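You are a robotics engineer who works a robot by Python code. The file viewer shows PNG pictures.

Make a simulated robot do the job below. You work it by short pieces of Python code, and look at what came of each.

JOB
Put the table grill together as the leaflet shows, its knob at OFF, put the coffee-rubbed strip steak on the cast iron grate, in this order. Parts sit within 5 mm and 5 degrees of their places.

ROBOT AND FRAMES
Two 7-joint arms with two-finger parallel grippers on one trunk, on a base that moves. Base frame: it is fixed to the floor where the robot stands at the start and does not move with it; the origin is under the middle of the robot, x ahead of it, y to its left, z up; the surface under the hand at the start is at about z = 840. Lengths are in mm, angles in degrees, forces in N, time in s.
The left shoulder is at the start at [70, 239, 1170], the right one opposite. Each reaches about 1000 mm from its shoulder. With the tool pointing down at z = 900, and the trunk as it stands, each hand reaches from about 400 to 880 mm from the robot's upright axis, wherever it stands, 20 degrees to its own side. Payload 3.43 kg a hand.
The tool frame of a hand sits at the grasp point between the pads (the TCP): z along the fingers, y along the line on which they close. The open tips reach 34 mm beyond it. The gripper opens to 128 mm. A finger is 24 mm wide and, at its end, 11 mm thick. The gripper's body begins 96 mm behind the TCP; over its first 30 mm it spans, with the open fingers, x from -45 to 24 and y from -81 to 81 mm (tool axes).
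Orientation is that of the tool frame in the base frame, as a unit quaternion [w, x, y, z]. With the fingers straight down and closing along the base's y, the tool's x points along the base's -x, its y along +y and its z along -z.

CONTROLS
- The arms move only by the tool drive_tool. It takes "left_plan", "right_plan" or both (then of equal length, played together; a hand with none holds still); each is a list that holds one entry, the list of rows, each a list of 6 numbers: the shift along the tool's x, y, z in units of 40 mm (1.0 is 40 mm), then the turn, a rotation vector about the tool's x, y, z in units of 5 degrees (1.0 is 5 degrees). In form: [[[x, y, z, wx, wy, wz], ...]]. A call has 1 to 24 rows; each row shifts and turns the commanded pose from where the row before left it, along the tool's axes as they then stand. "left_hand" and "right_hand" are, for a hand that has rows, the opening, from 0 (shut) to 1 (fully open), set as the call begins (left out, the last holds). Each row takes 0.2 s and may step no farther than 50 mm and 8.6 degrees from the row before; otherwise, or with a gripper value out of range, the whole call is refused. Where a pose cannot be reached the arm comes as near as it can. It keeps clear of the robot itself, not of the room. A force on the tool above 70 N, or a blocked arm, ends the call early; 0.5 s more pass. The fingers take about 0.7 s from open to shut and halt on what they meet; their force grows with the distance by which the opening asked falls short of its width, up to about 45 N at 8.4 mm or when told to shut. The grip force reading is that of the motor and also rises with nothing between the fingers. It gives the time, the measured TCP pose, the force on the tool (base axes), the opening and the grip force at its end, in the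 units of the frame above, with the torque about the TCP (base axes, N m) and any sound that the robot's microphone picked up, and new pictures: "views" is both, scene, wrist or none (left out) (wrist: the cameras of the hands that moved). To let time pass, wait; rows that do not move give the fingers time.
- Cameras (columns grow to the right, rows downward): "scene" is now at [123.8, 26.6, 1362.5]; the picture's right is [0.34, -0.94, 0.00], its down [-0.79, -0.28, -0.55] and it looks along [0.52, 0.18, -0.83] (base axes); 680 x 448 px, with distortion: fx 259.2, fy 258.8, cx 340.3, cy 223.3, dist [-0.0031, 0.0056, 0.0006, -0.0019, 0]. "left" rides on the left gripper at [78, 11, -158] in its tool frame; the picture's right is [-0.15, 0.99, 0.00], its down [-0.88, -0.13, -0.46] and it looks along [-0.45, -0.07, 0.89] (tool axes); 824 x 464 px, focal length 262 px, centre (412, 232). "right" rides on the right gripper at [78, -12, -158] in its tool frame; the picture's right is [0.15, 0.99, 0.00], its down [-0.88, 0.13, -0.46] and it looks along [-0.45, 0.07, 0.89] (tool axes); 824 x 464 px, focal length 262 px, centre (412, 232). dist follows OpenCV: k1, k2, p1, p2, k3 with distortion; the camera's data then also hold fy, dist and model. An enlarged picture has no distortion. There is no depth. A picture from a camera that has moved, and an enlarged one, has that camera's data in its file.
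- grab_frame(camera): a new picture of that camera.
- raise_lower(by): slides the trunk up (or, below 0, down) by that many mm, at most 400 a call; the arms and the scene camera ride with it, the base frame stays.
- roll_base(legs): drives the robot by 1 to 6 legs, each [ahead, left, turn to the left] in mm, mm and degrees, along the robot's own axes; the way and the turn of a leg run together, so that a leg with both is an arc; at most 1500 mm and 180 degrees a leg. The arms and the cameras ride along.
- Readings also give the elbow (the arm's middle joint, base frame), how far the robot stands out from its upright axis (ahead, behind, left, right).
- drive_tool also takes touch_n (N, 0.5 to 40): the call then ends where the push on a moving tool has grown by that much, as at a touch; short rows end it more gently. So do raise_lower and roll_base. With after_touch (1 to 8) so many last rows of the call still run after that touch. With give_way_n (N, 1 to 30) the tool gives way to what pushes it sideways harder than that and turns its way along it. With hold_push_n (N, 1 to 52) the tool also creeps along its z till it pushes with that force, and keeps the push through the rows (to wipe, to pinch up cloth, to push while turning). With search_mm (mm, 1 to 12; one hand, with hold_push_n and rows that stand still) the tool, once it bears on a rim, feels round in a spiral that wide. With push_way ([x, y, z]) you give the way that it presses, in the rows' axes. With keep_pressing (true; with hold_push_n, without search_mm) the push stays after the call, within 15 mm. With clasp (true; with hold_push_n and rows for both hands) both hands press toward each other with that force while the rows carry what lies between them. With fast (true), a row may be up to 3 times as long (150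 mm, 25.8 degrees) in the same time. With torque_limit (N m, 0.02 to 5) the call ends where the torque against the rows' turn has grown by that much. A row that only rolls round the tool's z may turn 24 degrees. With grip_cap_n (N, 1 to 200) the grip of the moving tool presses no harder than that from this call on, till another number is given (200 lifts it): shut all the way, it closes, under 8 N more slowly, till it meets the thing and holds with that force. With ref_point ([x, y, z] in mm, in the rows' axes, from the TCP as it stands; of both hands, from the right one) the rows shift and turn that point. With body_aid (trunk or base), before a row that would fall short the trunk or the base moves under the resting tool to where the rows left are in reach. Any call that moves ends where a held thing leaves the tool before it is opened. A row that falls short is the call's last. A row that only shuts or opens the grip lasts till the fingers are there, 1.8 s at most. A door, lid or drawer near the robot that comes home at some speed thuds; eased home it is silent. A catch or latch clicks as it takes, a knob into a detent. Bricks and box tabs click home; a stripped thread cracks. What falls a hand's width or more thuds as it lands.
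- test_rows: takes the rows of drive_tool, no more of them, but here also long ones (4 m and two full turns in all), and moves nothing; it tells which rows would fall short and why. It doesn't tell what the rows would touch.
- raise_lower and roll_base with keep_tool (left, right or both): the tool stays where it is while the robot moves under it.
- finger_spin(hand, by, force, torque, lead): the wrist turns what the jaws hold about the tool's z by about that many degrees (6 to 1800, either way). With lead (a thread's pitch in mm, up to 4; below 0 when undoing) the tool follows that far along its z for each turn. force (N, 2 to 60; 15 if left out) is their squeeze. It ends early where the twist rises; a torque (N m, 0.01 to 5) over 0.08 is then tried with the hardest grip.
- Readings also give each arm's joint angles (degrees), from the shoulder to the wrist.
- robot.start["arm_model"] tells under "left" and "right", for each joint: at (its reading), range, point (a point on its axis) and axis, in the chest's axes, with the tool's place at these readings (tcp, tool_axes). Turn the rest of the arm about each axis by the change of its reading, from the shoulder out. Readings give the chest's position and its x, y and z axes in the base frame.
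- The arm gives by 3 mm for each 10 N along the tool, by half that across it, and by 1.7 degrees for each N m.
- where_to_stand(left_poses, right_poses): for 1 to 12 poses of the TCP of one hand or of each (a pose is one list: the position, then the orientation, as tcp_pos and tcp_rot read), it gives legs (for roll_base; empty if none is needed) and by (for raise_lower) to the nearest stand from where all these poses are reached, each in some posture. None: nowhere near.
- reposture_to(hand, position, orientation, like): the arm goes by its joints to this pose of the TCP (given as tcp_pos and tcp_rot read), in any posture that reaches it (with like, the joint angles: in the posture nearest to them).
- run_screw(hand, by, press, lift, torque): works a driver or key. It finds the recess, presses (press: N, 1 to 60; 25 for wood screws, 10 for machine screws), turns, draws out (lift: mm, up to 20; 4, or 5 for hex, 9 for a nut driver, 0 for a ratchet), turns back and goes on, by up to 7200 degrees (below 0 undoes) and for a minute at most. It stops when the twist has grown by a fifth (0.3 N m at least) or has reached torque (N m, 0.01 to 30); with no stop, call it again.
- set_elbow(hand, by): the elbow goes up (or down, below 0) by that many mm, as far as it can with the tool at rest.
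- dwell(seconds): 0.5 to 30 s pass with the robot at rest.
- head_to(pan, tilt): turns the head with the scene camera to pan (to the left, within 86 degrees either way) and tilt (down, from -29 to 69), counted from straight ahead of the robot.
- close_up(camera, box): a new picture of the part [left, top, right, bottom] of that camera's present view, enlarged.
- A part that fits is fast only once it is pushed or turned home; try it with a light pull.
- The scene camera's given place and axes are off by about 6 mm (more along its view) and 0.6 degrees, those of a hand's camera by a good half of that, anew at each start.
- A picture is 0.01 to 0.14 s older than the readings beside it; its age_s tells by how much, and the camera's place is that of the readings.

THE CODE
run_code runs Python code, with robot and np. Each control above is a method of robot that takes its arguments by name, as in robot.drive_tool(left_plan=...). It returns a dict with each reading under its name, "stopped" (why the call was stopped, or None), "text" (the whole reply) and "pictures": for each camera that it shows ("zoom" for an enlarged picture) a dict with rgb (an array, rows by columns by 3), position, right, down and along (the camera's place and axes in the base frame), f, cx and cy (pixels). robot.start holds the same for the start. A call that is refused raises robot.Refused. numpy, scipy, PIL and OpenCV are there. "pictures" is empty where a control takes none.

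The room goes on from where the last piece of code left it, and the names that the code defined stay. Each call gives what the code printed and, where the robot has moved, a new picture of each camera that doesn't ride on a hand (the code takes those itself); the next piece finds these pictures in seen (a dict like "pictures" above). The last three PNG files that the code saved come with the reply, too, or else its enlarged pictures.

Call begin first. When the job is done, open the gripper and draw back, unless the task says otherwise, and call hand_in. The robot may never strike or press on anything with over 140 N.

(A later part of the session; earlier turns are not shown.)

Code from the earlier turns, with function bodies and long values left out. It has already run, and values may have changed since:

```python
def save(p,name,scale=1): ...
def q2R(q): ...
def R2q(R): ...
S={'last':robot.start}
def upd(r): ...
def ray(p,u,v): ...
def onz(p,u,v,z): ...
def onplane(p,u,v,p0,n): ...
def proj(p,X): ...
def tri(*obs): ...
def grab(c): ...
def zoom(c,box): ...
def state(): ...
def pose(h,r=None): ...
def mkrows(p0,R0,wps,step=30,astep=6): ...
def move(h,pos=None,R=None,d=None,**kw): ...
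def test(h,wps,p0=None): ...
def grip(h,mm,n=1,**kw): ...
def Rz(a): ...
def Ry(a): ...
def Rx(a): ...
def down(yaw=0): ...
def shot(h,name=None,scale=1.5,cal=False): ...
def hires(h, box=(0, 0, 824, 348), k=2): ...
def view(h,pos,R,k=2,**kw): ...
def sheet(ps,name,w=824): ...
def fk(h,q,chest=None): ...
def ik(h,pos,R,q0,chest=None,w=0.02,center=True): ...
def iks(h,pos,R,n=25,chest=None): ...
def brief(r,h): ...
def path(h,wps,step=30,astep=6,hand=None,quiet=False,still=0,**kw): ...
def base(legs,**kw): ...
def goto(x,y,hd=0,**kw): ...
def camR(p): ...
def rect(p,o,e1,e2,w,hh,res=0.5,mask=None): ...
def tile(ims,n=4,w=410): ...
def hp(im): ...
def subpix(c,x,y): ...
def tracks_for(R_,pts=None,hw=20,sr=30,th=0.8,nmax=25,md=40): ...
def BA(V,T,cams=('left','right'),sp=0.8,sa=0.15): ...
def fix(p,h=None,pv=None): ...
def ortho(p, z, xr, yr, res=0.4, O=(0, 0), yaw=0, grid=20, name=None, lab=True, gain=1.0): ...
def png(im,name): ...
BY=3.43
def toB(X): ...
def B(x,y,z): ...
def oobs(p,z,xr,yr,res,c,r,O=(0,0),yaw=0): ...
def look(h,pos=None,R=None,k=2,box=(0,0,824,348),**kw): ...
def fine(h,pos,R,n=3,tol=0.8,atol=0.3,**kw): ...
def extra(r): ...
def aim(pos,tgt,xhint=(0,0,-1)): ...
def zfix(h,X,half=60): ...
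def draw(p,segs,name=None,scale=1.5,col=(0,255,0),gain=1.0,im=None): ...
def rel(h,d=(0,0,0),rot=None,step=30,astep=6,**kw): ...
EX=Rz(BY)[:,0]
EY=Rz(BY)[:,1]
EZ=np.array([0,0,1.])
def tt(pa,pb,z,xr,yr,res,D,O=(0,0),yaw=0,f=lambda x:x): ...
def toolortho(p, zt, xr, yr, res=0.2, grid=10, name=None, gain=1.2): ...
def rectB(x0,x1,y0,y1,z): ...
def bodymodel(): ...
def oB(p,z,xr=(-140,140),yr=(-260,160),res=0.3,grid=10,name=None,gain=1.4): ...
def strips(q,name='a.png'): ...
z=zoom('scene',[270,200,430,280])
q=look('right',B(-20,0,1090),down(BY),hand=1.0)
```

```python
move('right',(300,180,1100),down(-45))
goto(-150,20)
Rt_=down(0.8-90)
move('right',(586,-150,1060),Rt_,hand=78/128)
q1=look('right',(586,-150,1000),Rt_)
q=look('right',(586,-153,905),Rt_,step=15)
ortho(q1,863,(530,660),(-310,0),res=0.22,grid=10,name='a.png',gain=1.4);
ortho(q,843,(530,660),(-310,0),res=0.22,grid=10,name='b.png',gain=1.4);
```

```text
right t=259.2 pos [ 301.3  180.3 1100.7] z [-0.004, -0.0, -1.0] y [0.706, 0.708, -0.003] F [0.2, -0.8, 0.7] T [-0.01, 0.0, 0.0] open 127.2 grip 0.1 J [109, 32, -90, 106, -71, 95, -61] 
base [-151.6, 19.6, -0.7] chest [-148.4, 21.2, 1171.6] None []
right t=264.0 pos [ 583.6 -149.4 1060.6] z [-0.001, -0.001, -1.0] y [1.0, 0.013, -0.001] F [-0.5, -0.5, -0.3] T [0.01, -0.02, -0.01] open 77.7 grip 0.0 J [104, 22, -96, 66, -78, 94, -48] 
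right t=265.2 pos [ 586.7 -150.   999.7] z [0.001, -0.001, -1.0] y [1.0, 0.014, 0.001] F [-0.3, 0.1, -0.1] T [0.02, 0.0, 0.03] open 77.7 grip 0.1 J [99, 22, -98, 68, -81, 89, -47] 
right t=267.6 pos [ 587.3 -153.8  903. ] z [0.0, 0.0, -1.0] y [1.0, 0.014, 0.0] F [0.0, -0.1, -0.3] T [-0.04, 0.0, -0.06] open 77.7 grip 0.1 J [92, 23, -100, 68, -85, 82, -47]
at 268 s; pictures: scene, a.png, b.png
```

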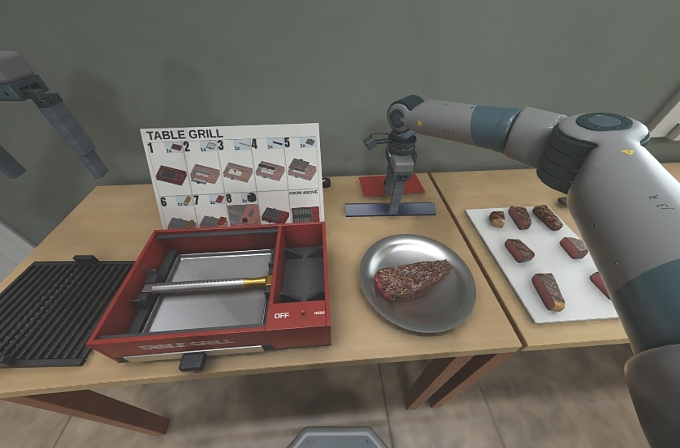

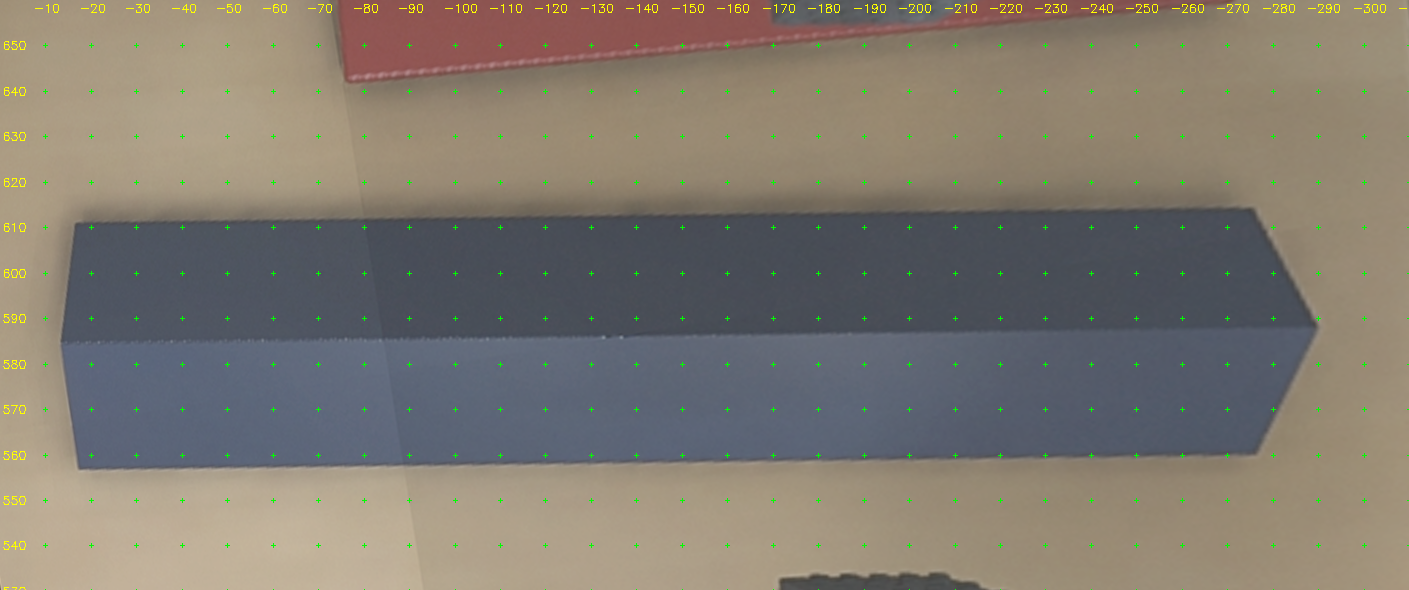

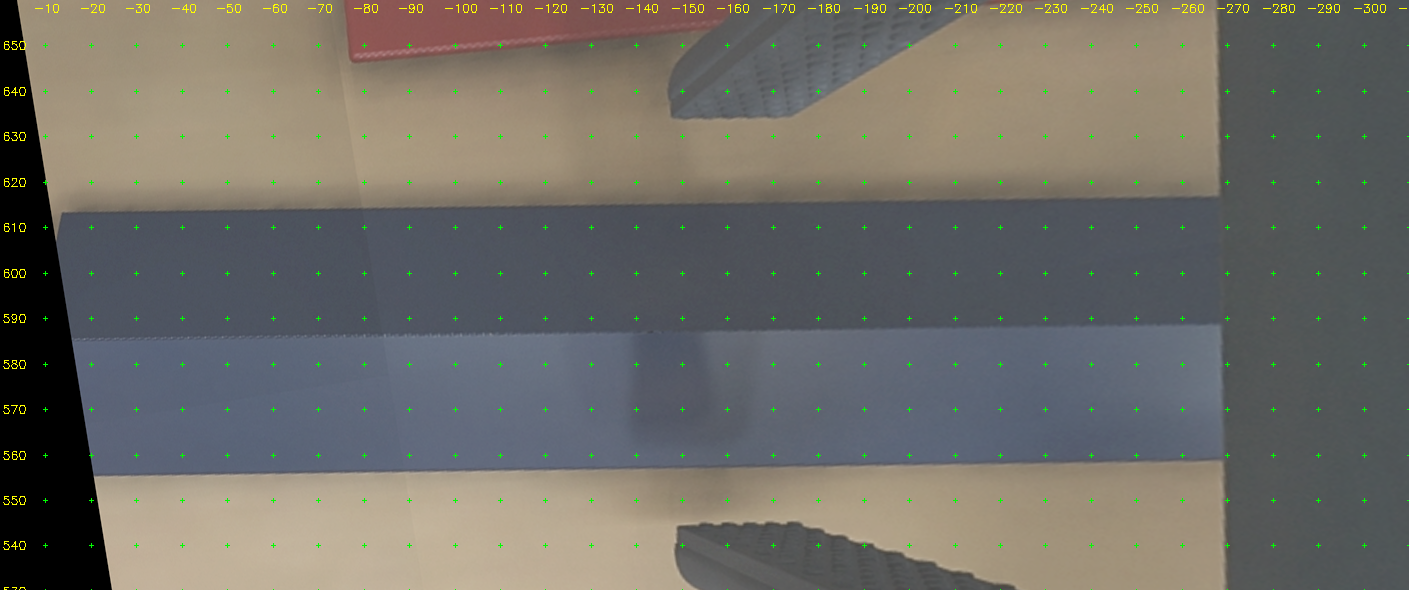

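```python
rel('right',(-1.3,2.5,-20),step=7,touch_n=4)
r=rel('right',(0,0,-14),step=1.2,touch_n=2.5)
state(); brief(S['last'],'right')
```

```text
right t=269.4 pos [ 585.2 -151.5  883.8] z [0.0, 0.0, -1.0] y [1.0, 0.014, 0.0] F [-0.5, 0.8, -0.3] T [0.02, -0.01, 0.02] open 77.7 grip 0.0 J [90, 22, -100, 68, -86, 80, -46] 
right t=272.0 pos [ 583.7 -149.9  873.6] z [0.0, 0.0, -1.0] y [1.0, 0.014, 0.0] F [-0.9, 0.1, 0.0] T [-0.03, 0.03, 0.02] open 77.7 grip 0.0 J [90, 22, -101, 68, -86, 80, -46] STOP: stopped in row 11 (right hand): the force on the tool changed by as much as was asked; the commanded pose now lies on the row's line, as far along as the tool got
right t=272.5 pos [ 583.8 -150.   873.6] z [0.0, 0.0, -1.0] y [1.0, 0.014, 0.0] F [-0.8, 0.0, -0.7] T [0.02, -0.01, 0.01] open 77.7 grip 0.1 J [90, 22, -101, 68, -86, 80, -46]
at 273 s; pictures: scene
```

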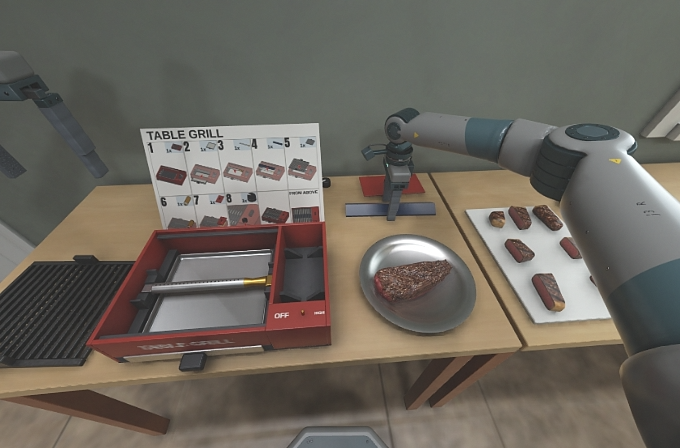

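```python
grip('right',0,n=3,grip_cap_n=22); state(); brief(S['last'],'right')
rel('right',(0,0,15),step=3,still=3)
q=look('right'); toolortho(q,31,(-130,150),(-60,60),name='a.png',gain=1.5);
z=zoom('scene',[335,175,445,235]); save(z,'b.png',2)
```

```text
right t=274.3 pos [ 584.2 -150.4  873.8] z [0.0, -0.003, -1.0] y [1.0, 0.011, -0.0] F [0.0, -0.3, 0.2] T [0.04, -0.01, 0.02] open 57.7 grip 19.8 J [90, 22, -101, 68, -86, 80, -46] 
right t=274.8 pos [ 584.2 -150.4  873.8] z [0.0, -0.003, -1.0] y [1.0, 0.011, -0.0] F [-0.5, 0.8, 1.4] T [0.06, -0.06, 0.01] open 57.7 grip 20.0 J [90, 22, -101, 68, -86, 80, -46] 
right t=276.5 pos [ 585.4 -152.   888.8] z [-0.003, -0.006, -1.0] y [1.0, 0.011, -0.003] F [-0.8, -0.1, -1.9] T [0.01, 0.04, -0.01] open 57.7 grip 20.4 J [91, 22, -100, 68, -86, 81, -46]
at 277 s; pictures: scene, a.png, b.png
```

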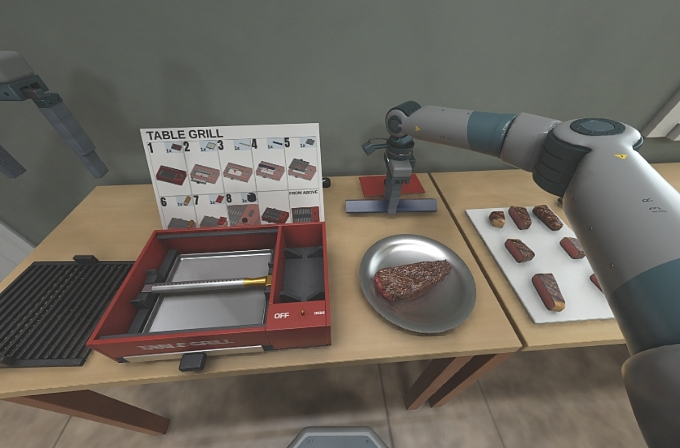

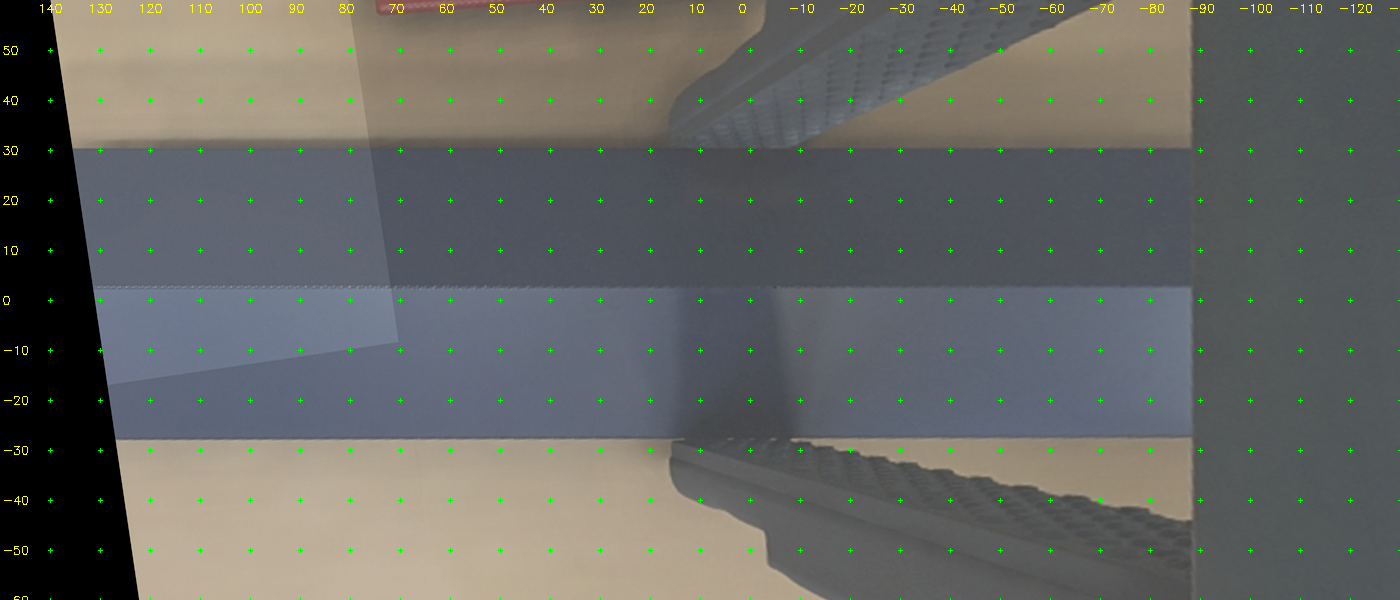

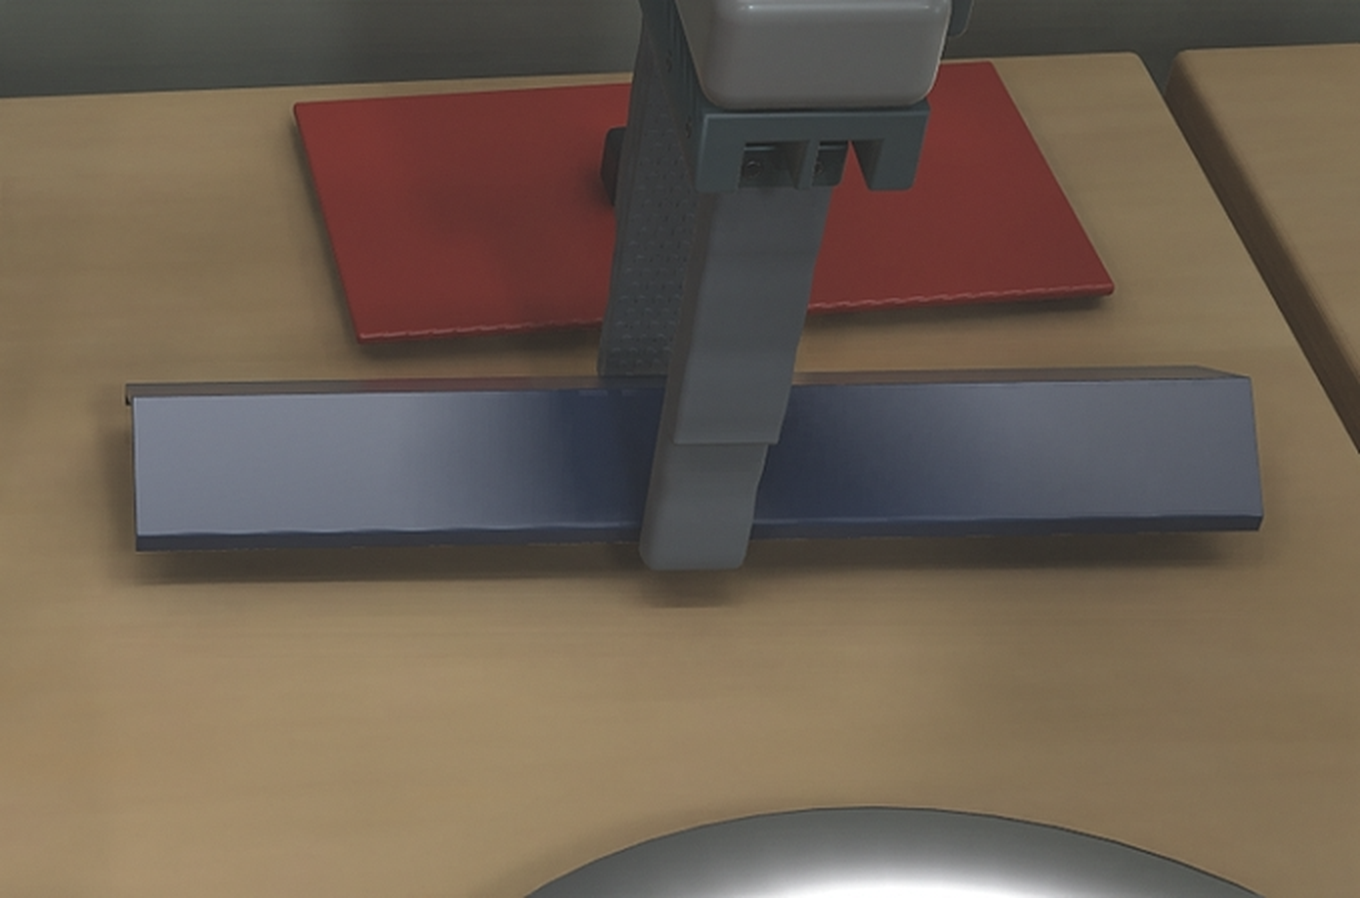

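```python
move('right',(570,-150,1050),Rt_,step=15)
move('right',(380,-80,1050),down(BY-90),step=18)
goto(-250,300)
move('right',B(-1,1.5,1020),down(BY-90),step=18)
move('right',B(-1,1.5,985),down(BY-90),step=10)
q=look('right'); strips(q)
r=upd(robot.head_to(pan=0,tilt=45))
z=zoom('scene',[265,190,435,290]); save(z,'b.png',2)
```

```text
right t=280.0 pos [ 566.1 -149.2 1049. ] z [0.006, 0.003, -1.0] y [1.0, 0.02, 0.006] F [-1.6, -0.4, -2.0] T [0.05, 0.04, 0.01] open 57.7 grip 19.9 J [103, 24, -95, 72, -79, 94, -45] 
right t=282.9 pos [ 384.1  -79.8 1048.4] z [-0.006, 0.003, -1.0] y [0.998, 0.059, -0.006] F [-0.1, 0.0, -1.5] T [-0.02, 0.0, 0.02] open 57.7 grip 19.8 J [107, 29, -93, 109, -74, 90, -14] 
base [-252.4, 298.7, -1.1] chest [-243.4, 303.2, 1168.9] None []
right t=287.0 pos [ 289.9  283.4 1019.8] z [-0.003, 0.006, -1.0] y [0.999, 0.054, -0.003] F [-0.4, 0.4, -2.5] T [0.05, 0.02, -0.01] open 57.7 grip 19.8 J [104, 18, -94, 104, -77, 87, -9] 
right t=288.3 pos [291.8 285.5 985.8] z [0.003, -0.006, -1.0] y [0.998, 0.065, 0.003] F [-0.2, 0.6, -1.4] T [-0.01, 0.02, -0.01] open 57.7 grip 20.1 J [101, 18, -96, 105, -81, 85, -9] 
[ -0.    1.1 985.7] [ -10.2   80.9 1140.6]
at 290 s; pictures: scene, a.png, b.png
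```

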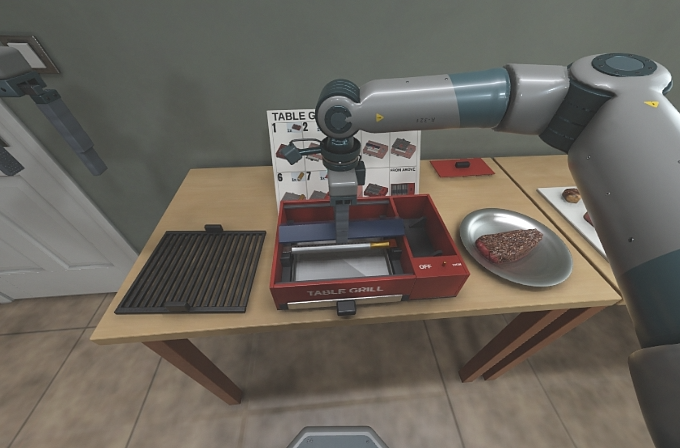

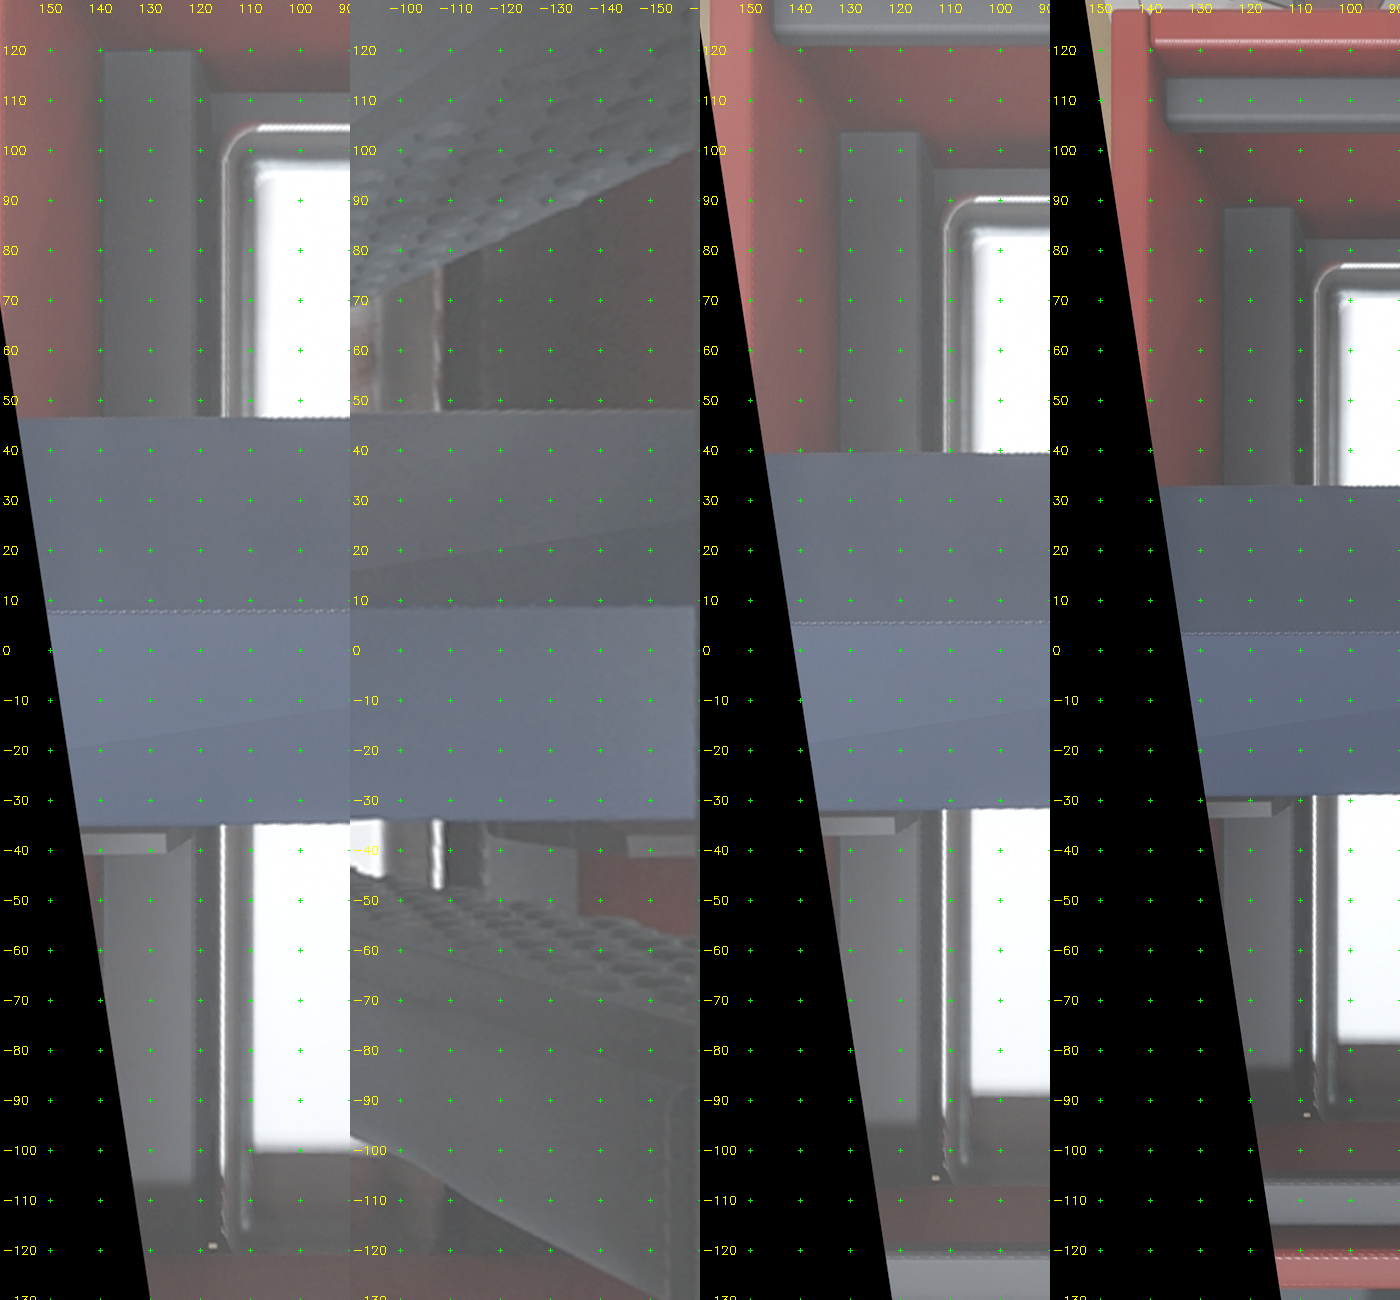

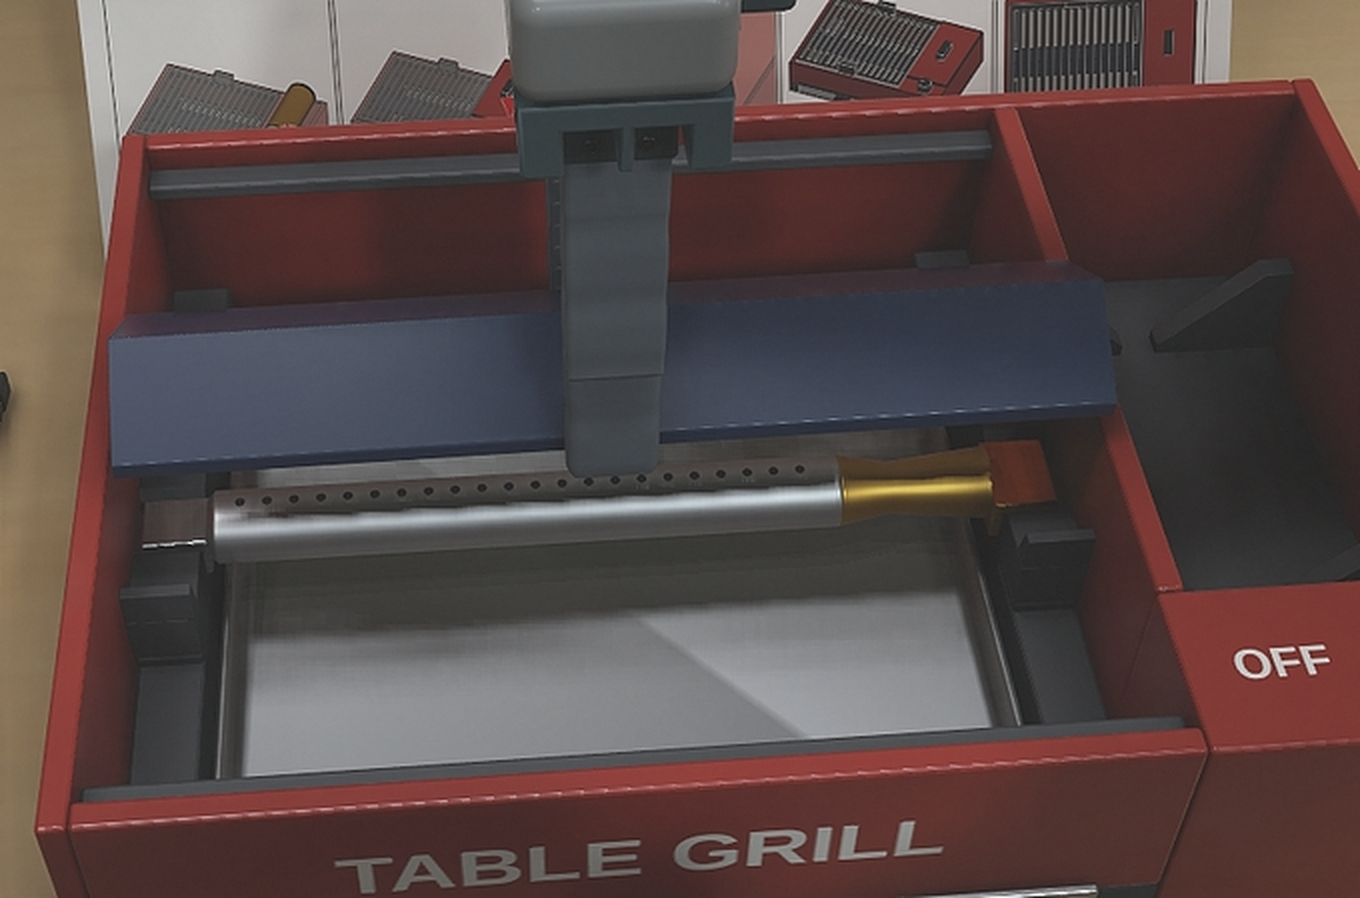

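```python
for n,(u,v,zz) in dict(tL=(113,477,951.5),tR=(1115,414,951.5),rL=(110,339,974),rR=(1102,281,974),wLb=(146,140,941),wLf=(70,822,941),wRb=(996,112,941),wRf=(1158,590,941)).items():
    print(n,toB(onz(z,u/2,v/2,zz)))
```

```text
tL [-25.2 142.6 951.5]
tR [ -23.7 -133.9  951.5]
rL [  5.1 142.3 974. ]
rR [   6.4 -133.9  974. ]
wLb [128.2 146.7 941. ]
wLf [-124.8  146.1  941. ]
wRb [ 120.8 -132.9  941. ]
wRf [ -77.  -133.7  941. ]
at 290 s; pictures: none, as the robot has not moved
```

```python
rel('right',-EX*1.2+EY*1.9,rot=Rz(-0.3),quiet=True)
r=rel('right',-EZ*34,step=2,touch_n=2.5); print(toB(pose('right')[0]))
z=zoom('scene',[265,190,435,290]); save(z,'b.png',2)
q=look('right'); strips(q)
```

```text
right t=294.4 pos [291.3 288.  951.2] z [0.002, -0.007, -1.0] y [0.998, 0.065, 0.001] F [0.2, -0.5, -2.1] T [0.05, 0.03, -0.03] open 57.7 grip 20.2 J [98, 17, -98, 105, -84, 83, -8] 
[ -0.5   3.8 951.2]
[ -0.4   3.7 950.7] [ -11.4   82.6 1108. ]
at 295 s; pictures: scene, b.png, a.png
```

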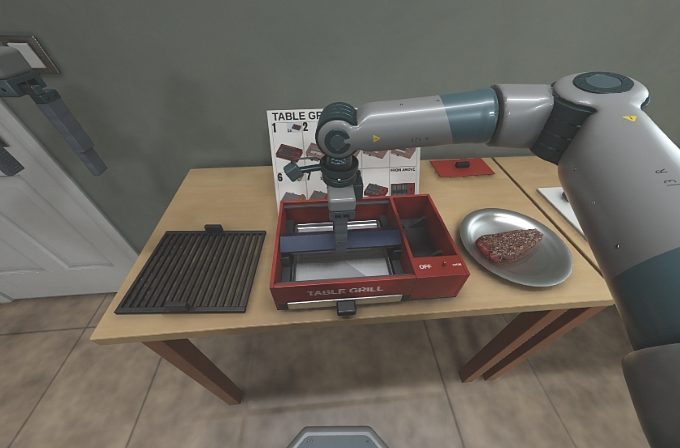

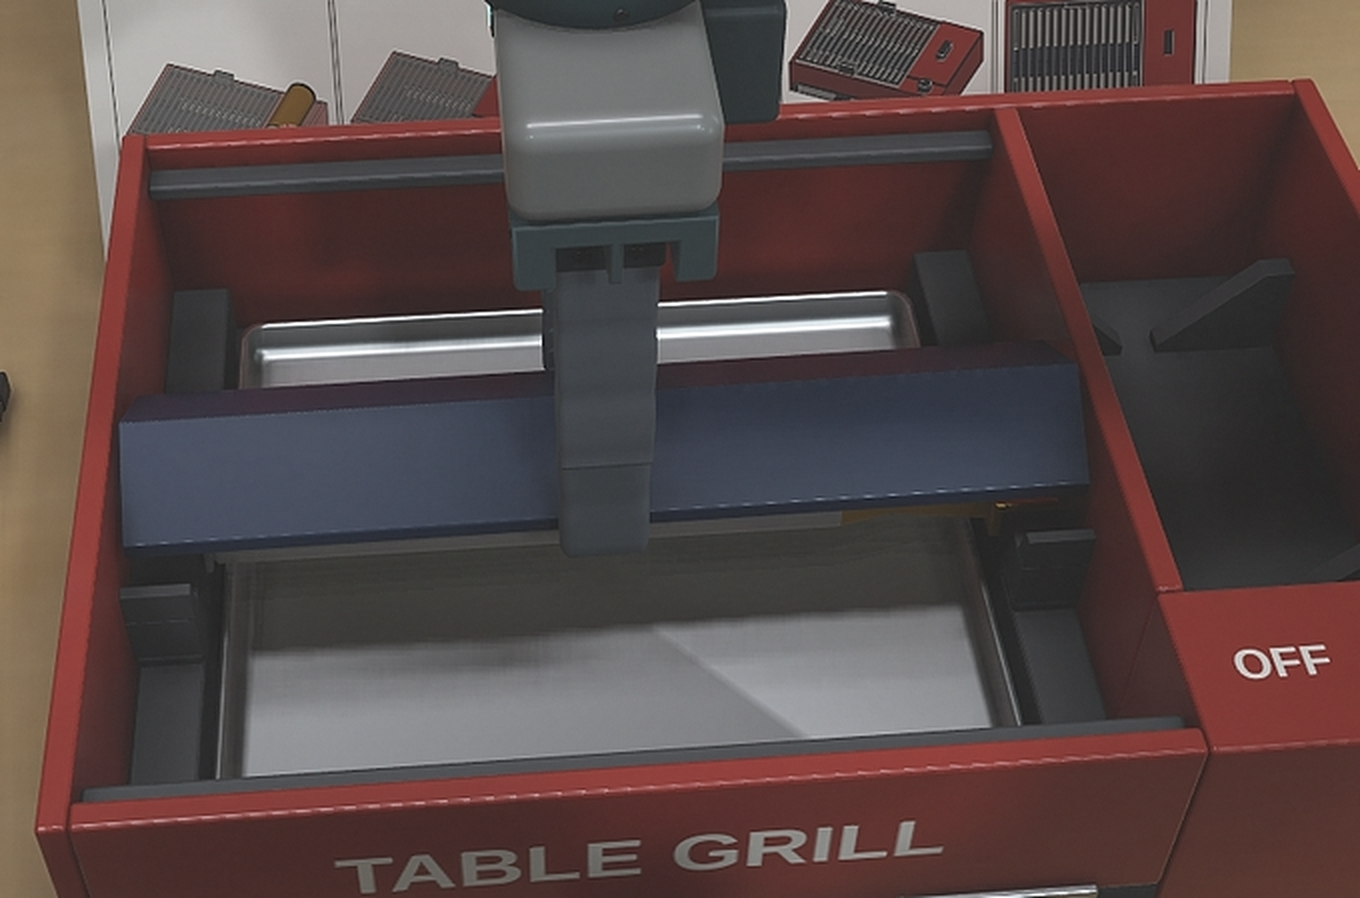

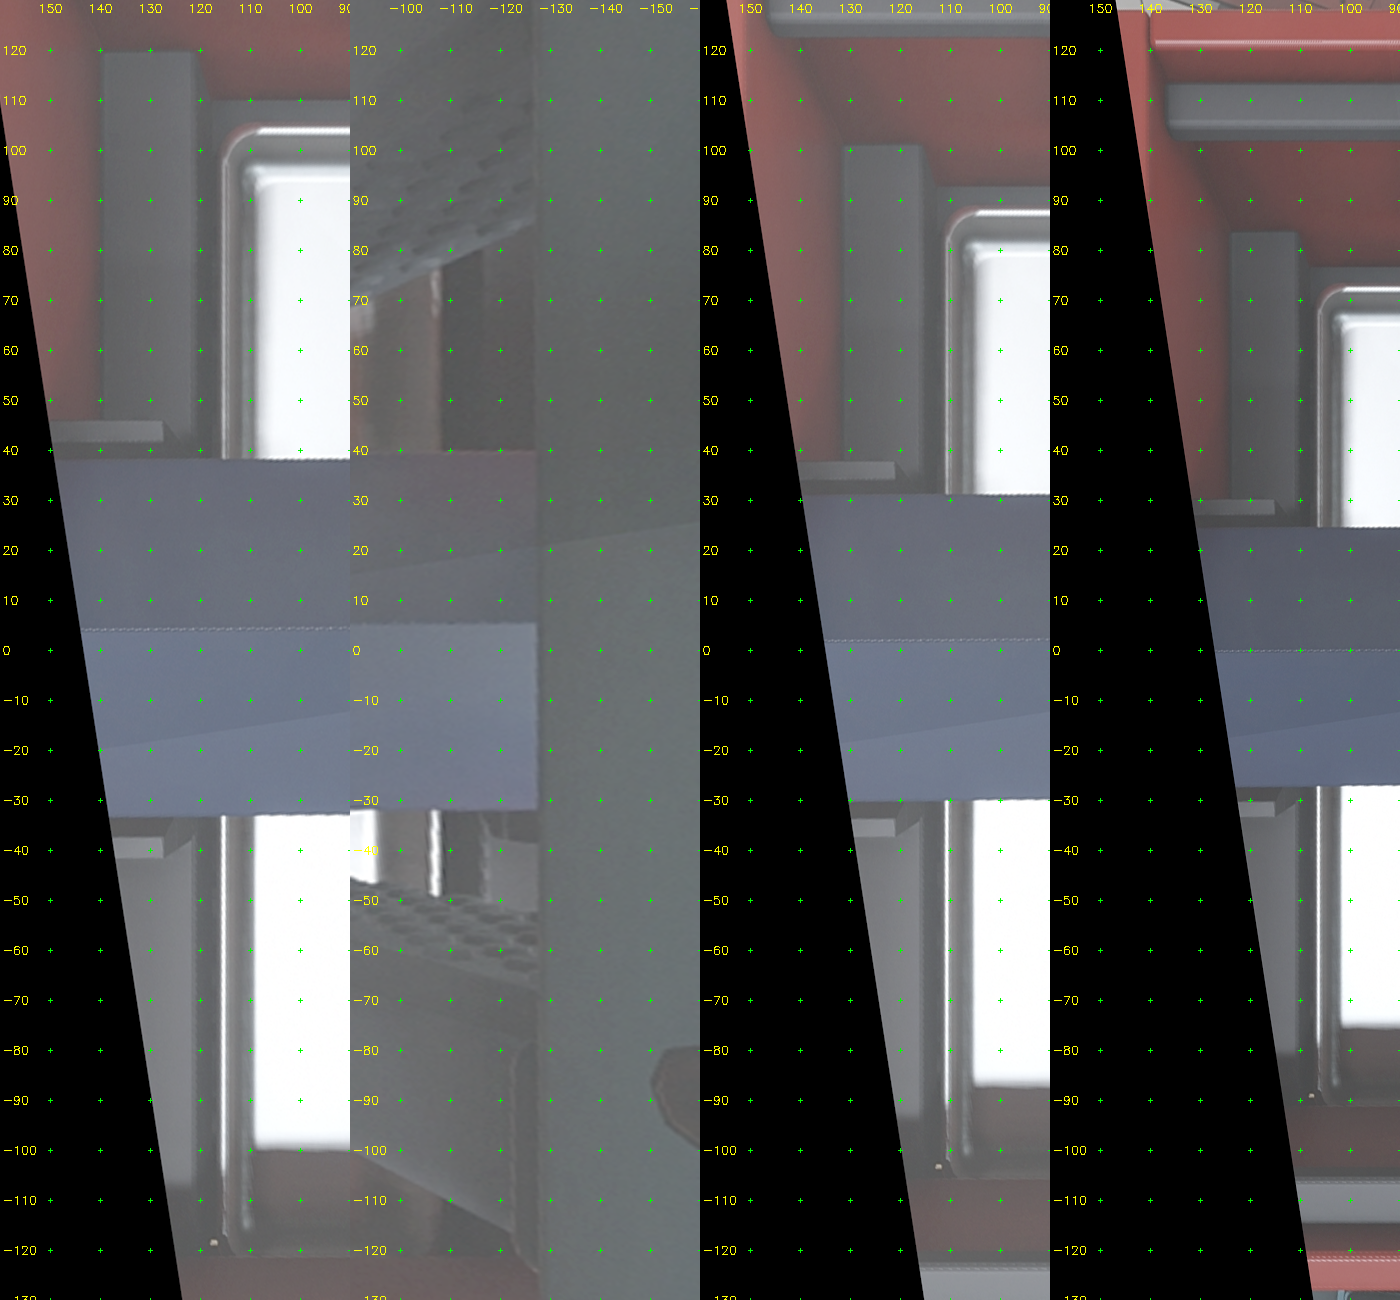

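```python
r=rel('right',-EZ*16,step=2,touch_n=2.5); print(toB(pose('right')[0]))
if not r['stopped']: r=rel('right',-EZ*7,step=0.8,touch_n=2.5); print(toB(pose('right')[0]))
z=zoom('scene',[265,190,435,290]); save(z,'b.png',2)
```

```text
right t=297.1 pos [291.5 285.8 934.4] z [0.002, -0.007, -1.0] y [0.998, 0.065, 0.001] F [-0.6, -0.1, -0.9] T [0.02, -0.02, -0.03] open 57.7 grip 20.2 J [97, 18, -99, 106, -86, 82, -8] 
[ -0.4   1.6 934.4]
right t=298.9 pos [291.4 287.6 932.7] z [0.0, -0.003, -1.0] y [0.998, 0.064, -0.0] F [0.8, -0.5, 0.3] T [0.21, 0.03, -0.01] open 57.7 grip 19.6 J [97, 17, -99, 105, -86, 82, -8] STOP: stopped in row 7 (right hand): the force on the tool changed by as much as was asked; the commanded pose now lies on the row's line, as far along as the tool got
[ -0.4   3.4 932.7]
at 299 s; pictures: scene, b.png
```

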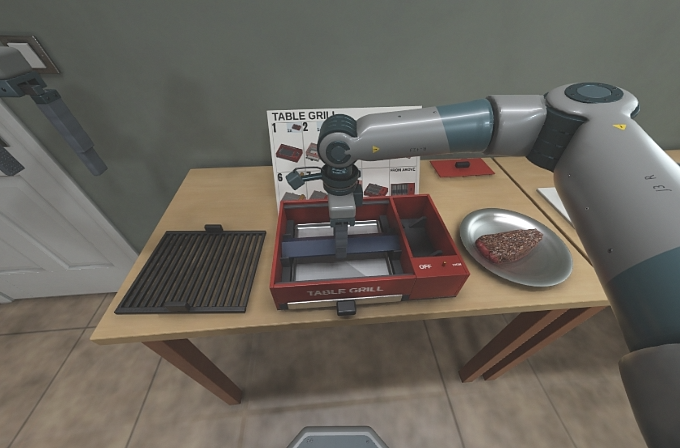

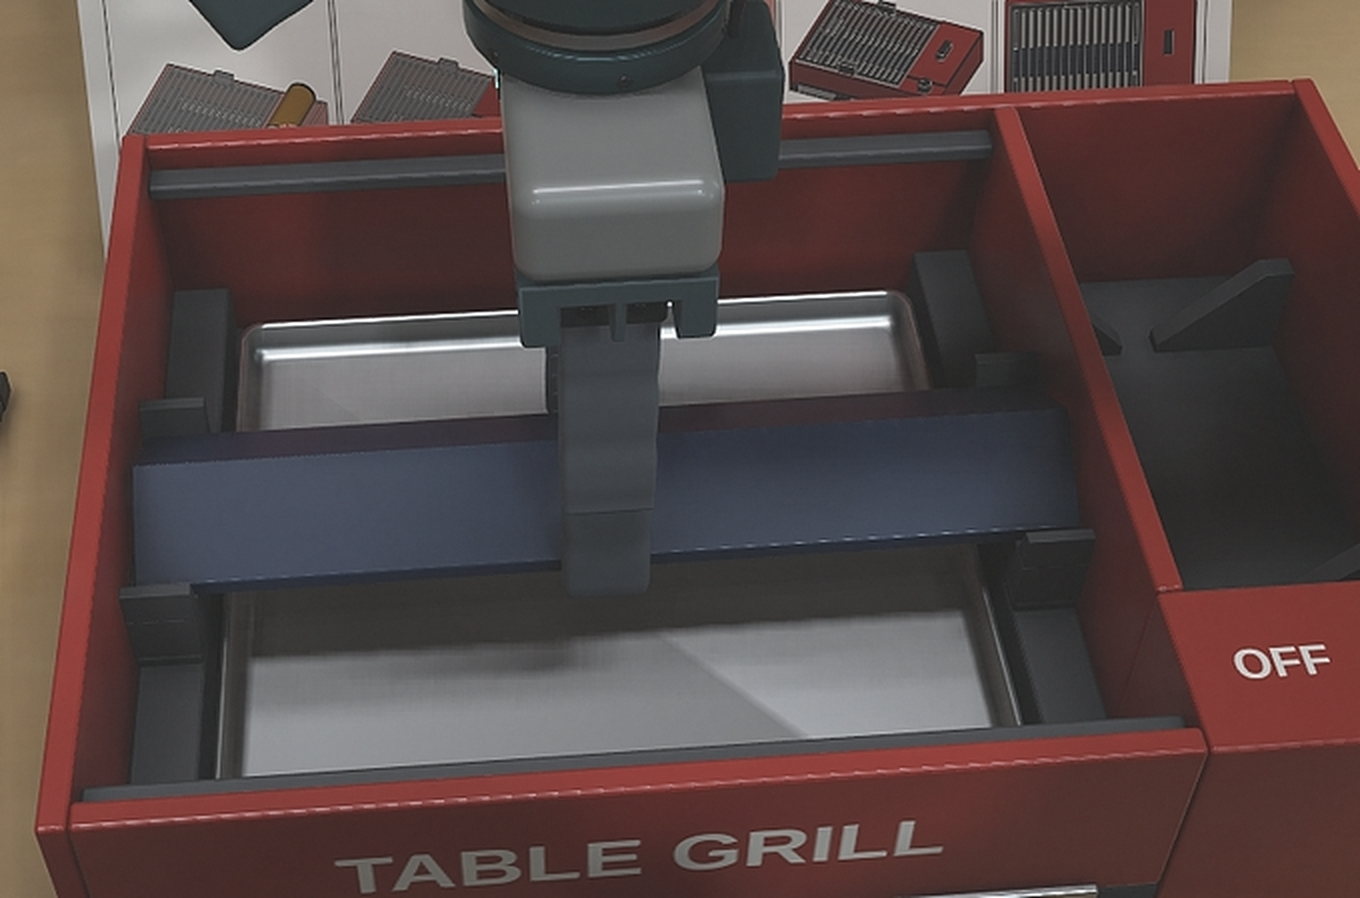

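```python
grip('right',78,grip_cap_n=200)
rel('right',EZ*90,step=20)
q=look('right',B(-20,0,1090),down(BY),hand=1.0); oB(q,903,(-140,140),(-170,170),0.25,name='a.png');
move('right',(280,30,1130),down(0))
gA=look('left',(300,630,1030),down(0))
gB=look('left',(280,600,1050),down(-87))
ortho(gA,850,(130,420),(480,800),res=0.3,name='b.png',gain=1.3);
ortho(gB,850,(130,420),(480,800),res=0.3,name='c.png',gain=1.3);
```

```text
right t=299.5 pos [291.5 287.5 932.8] z [0.0, -0.003, -1.0] y [0.998, 0.064, -0.0] F [-0.2, 0.3, -0.1] T [-0.01, -0.01, -0.05] open 77.6 grip 0.0 J [97, 17, -99, 105, -86, 82, -8] 
right t=301.1 pos [ 289.6  287.2 1022.7] z [0.0, -0.003, -1.0] y [0.998, 0.064, -0.0] F [-0.6, 0.2, 0.5] T [-0.01, 0.01, 0.02] open 77.6 grip 0.0 J [104, 18, -93, 104, -78, 88, -9] 
right t=304.7 pos [ 274.6  285.6 1089.6] z [0.002, -0.004, -1.0] y [-0.056, 0.998, -0.004] F [-0.1, -0.1, 0.1] T [-0.03, 0.01, 0.03] open 127.9 grip 0.0 J [104, 18, -83, 104, -75, 98, -96] 
right t=307.6 pos [ 280.4   27.2 1128.7] z [0.002, 0.006, -1.0] y [-0.006, 1.0, 0.006] F [-0.6, -0.1, 0.6] T [-0.04, 0.02, 0.01] open 127.9 grip 0.1 J [108, 49, -83, 110, -72, 104, -118] 
left t=309.6 pos [ 298.9  631.8 1030.3] z [0.004, 0.002, -1.0] y [-0.0, 1.0, 0.002] F [0.2, 0.2, -0.1] T [0.02, 0.0, -0.01] open 127.7 grip 0.1 J [108, 59, -98, 112, 101, -93, 54] 
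left t=313.6 pos [ 280.6  596.9 1049. ] z [-0.004, -0.002, -1.0] y [0.999, 0.052, -0.004] F [0.5, -0.7, -0.1] T [0.02, 0.03, -0.03] open 127.7 grip 0.1 J [105, 56, -91, 116, 103, -97, -26]
at 314 s; pictures: scene, a.png, b.png, c.png
```

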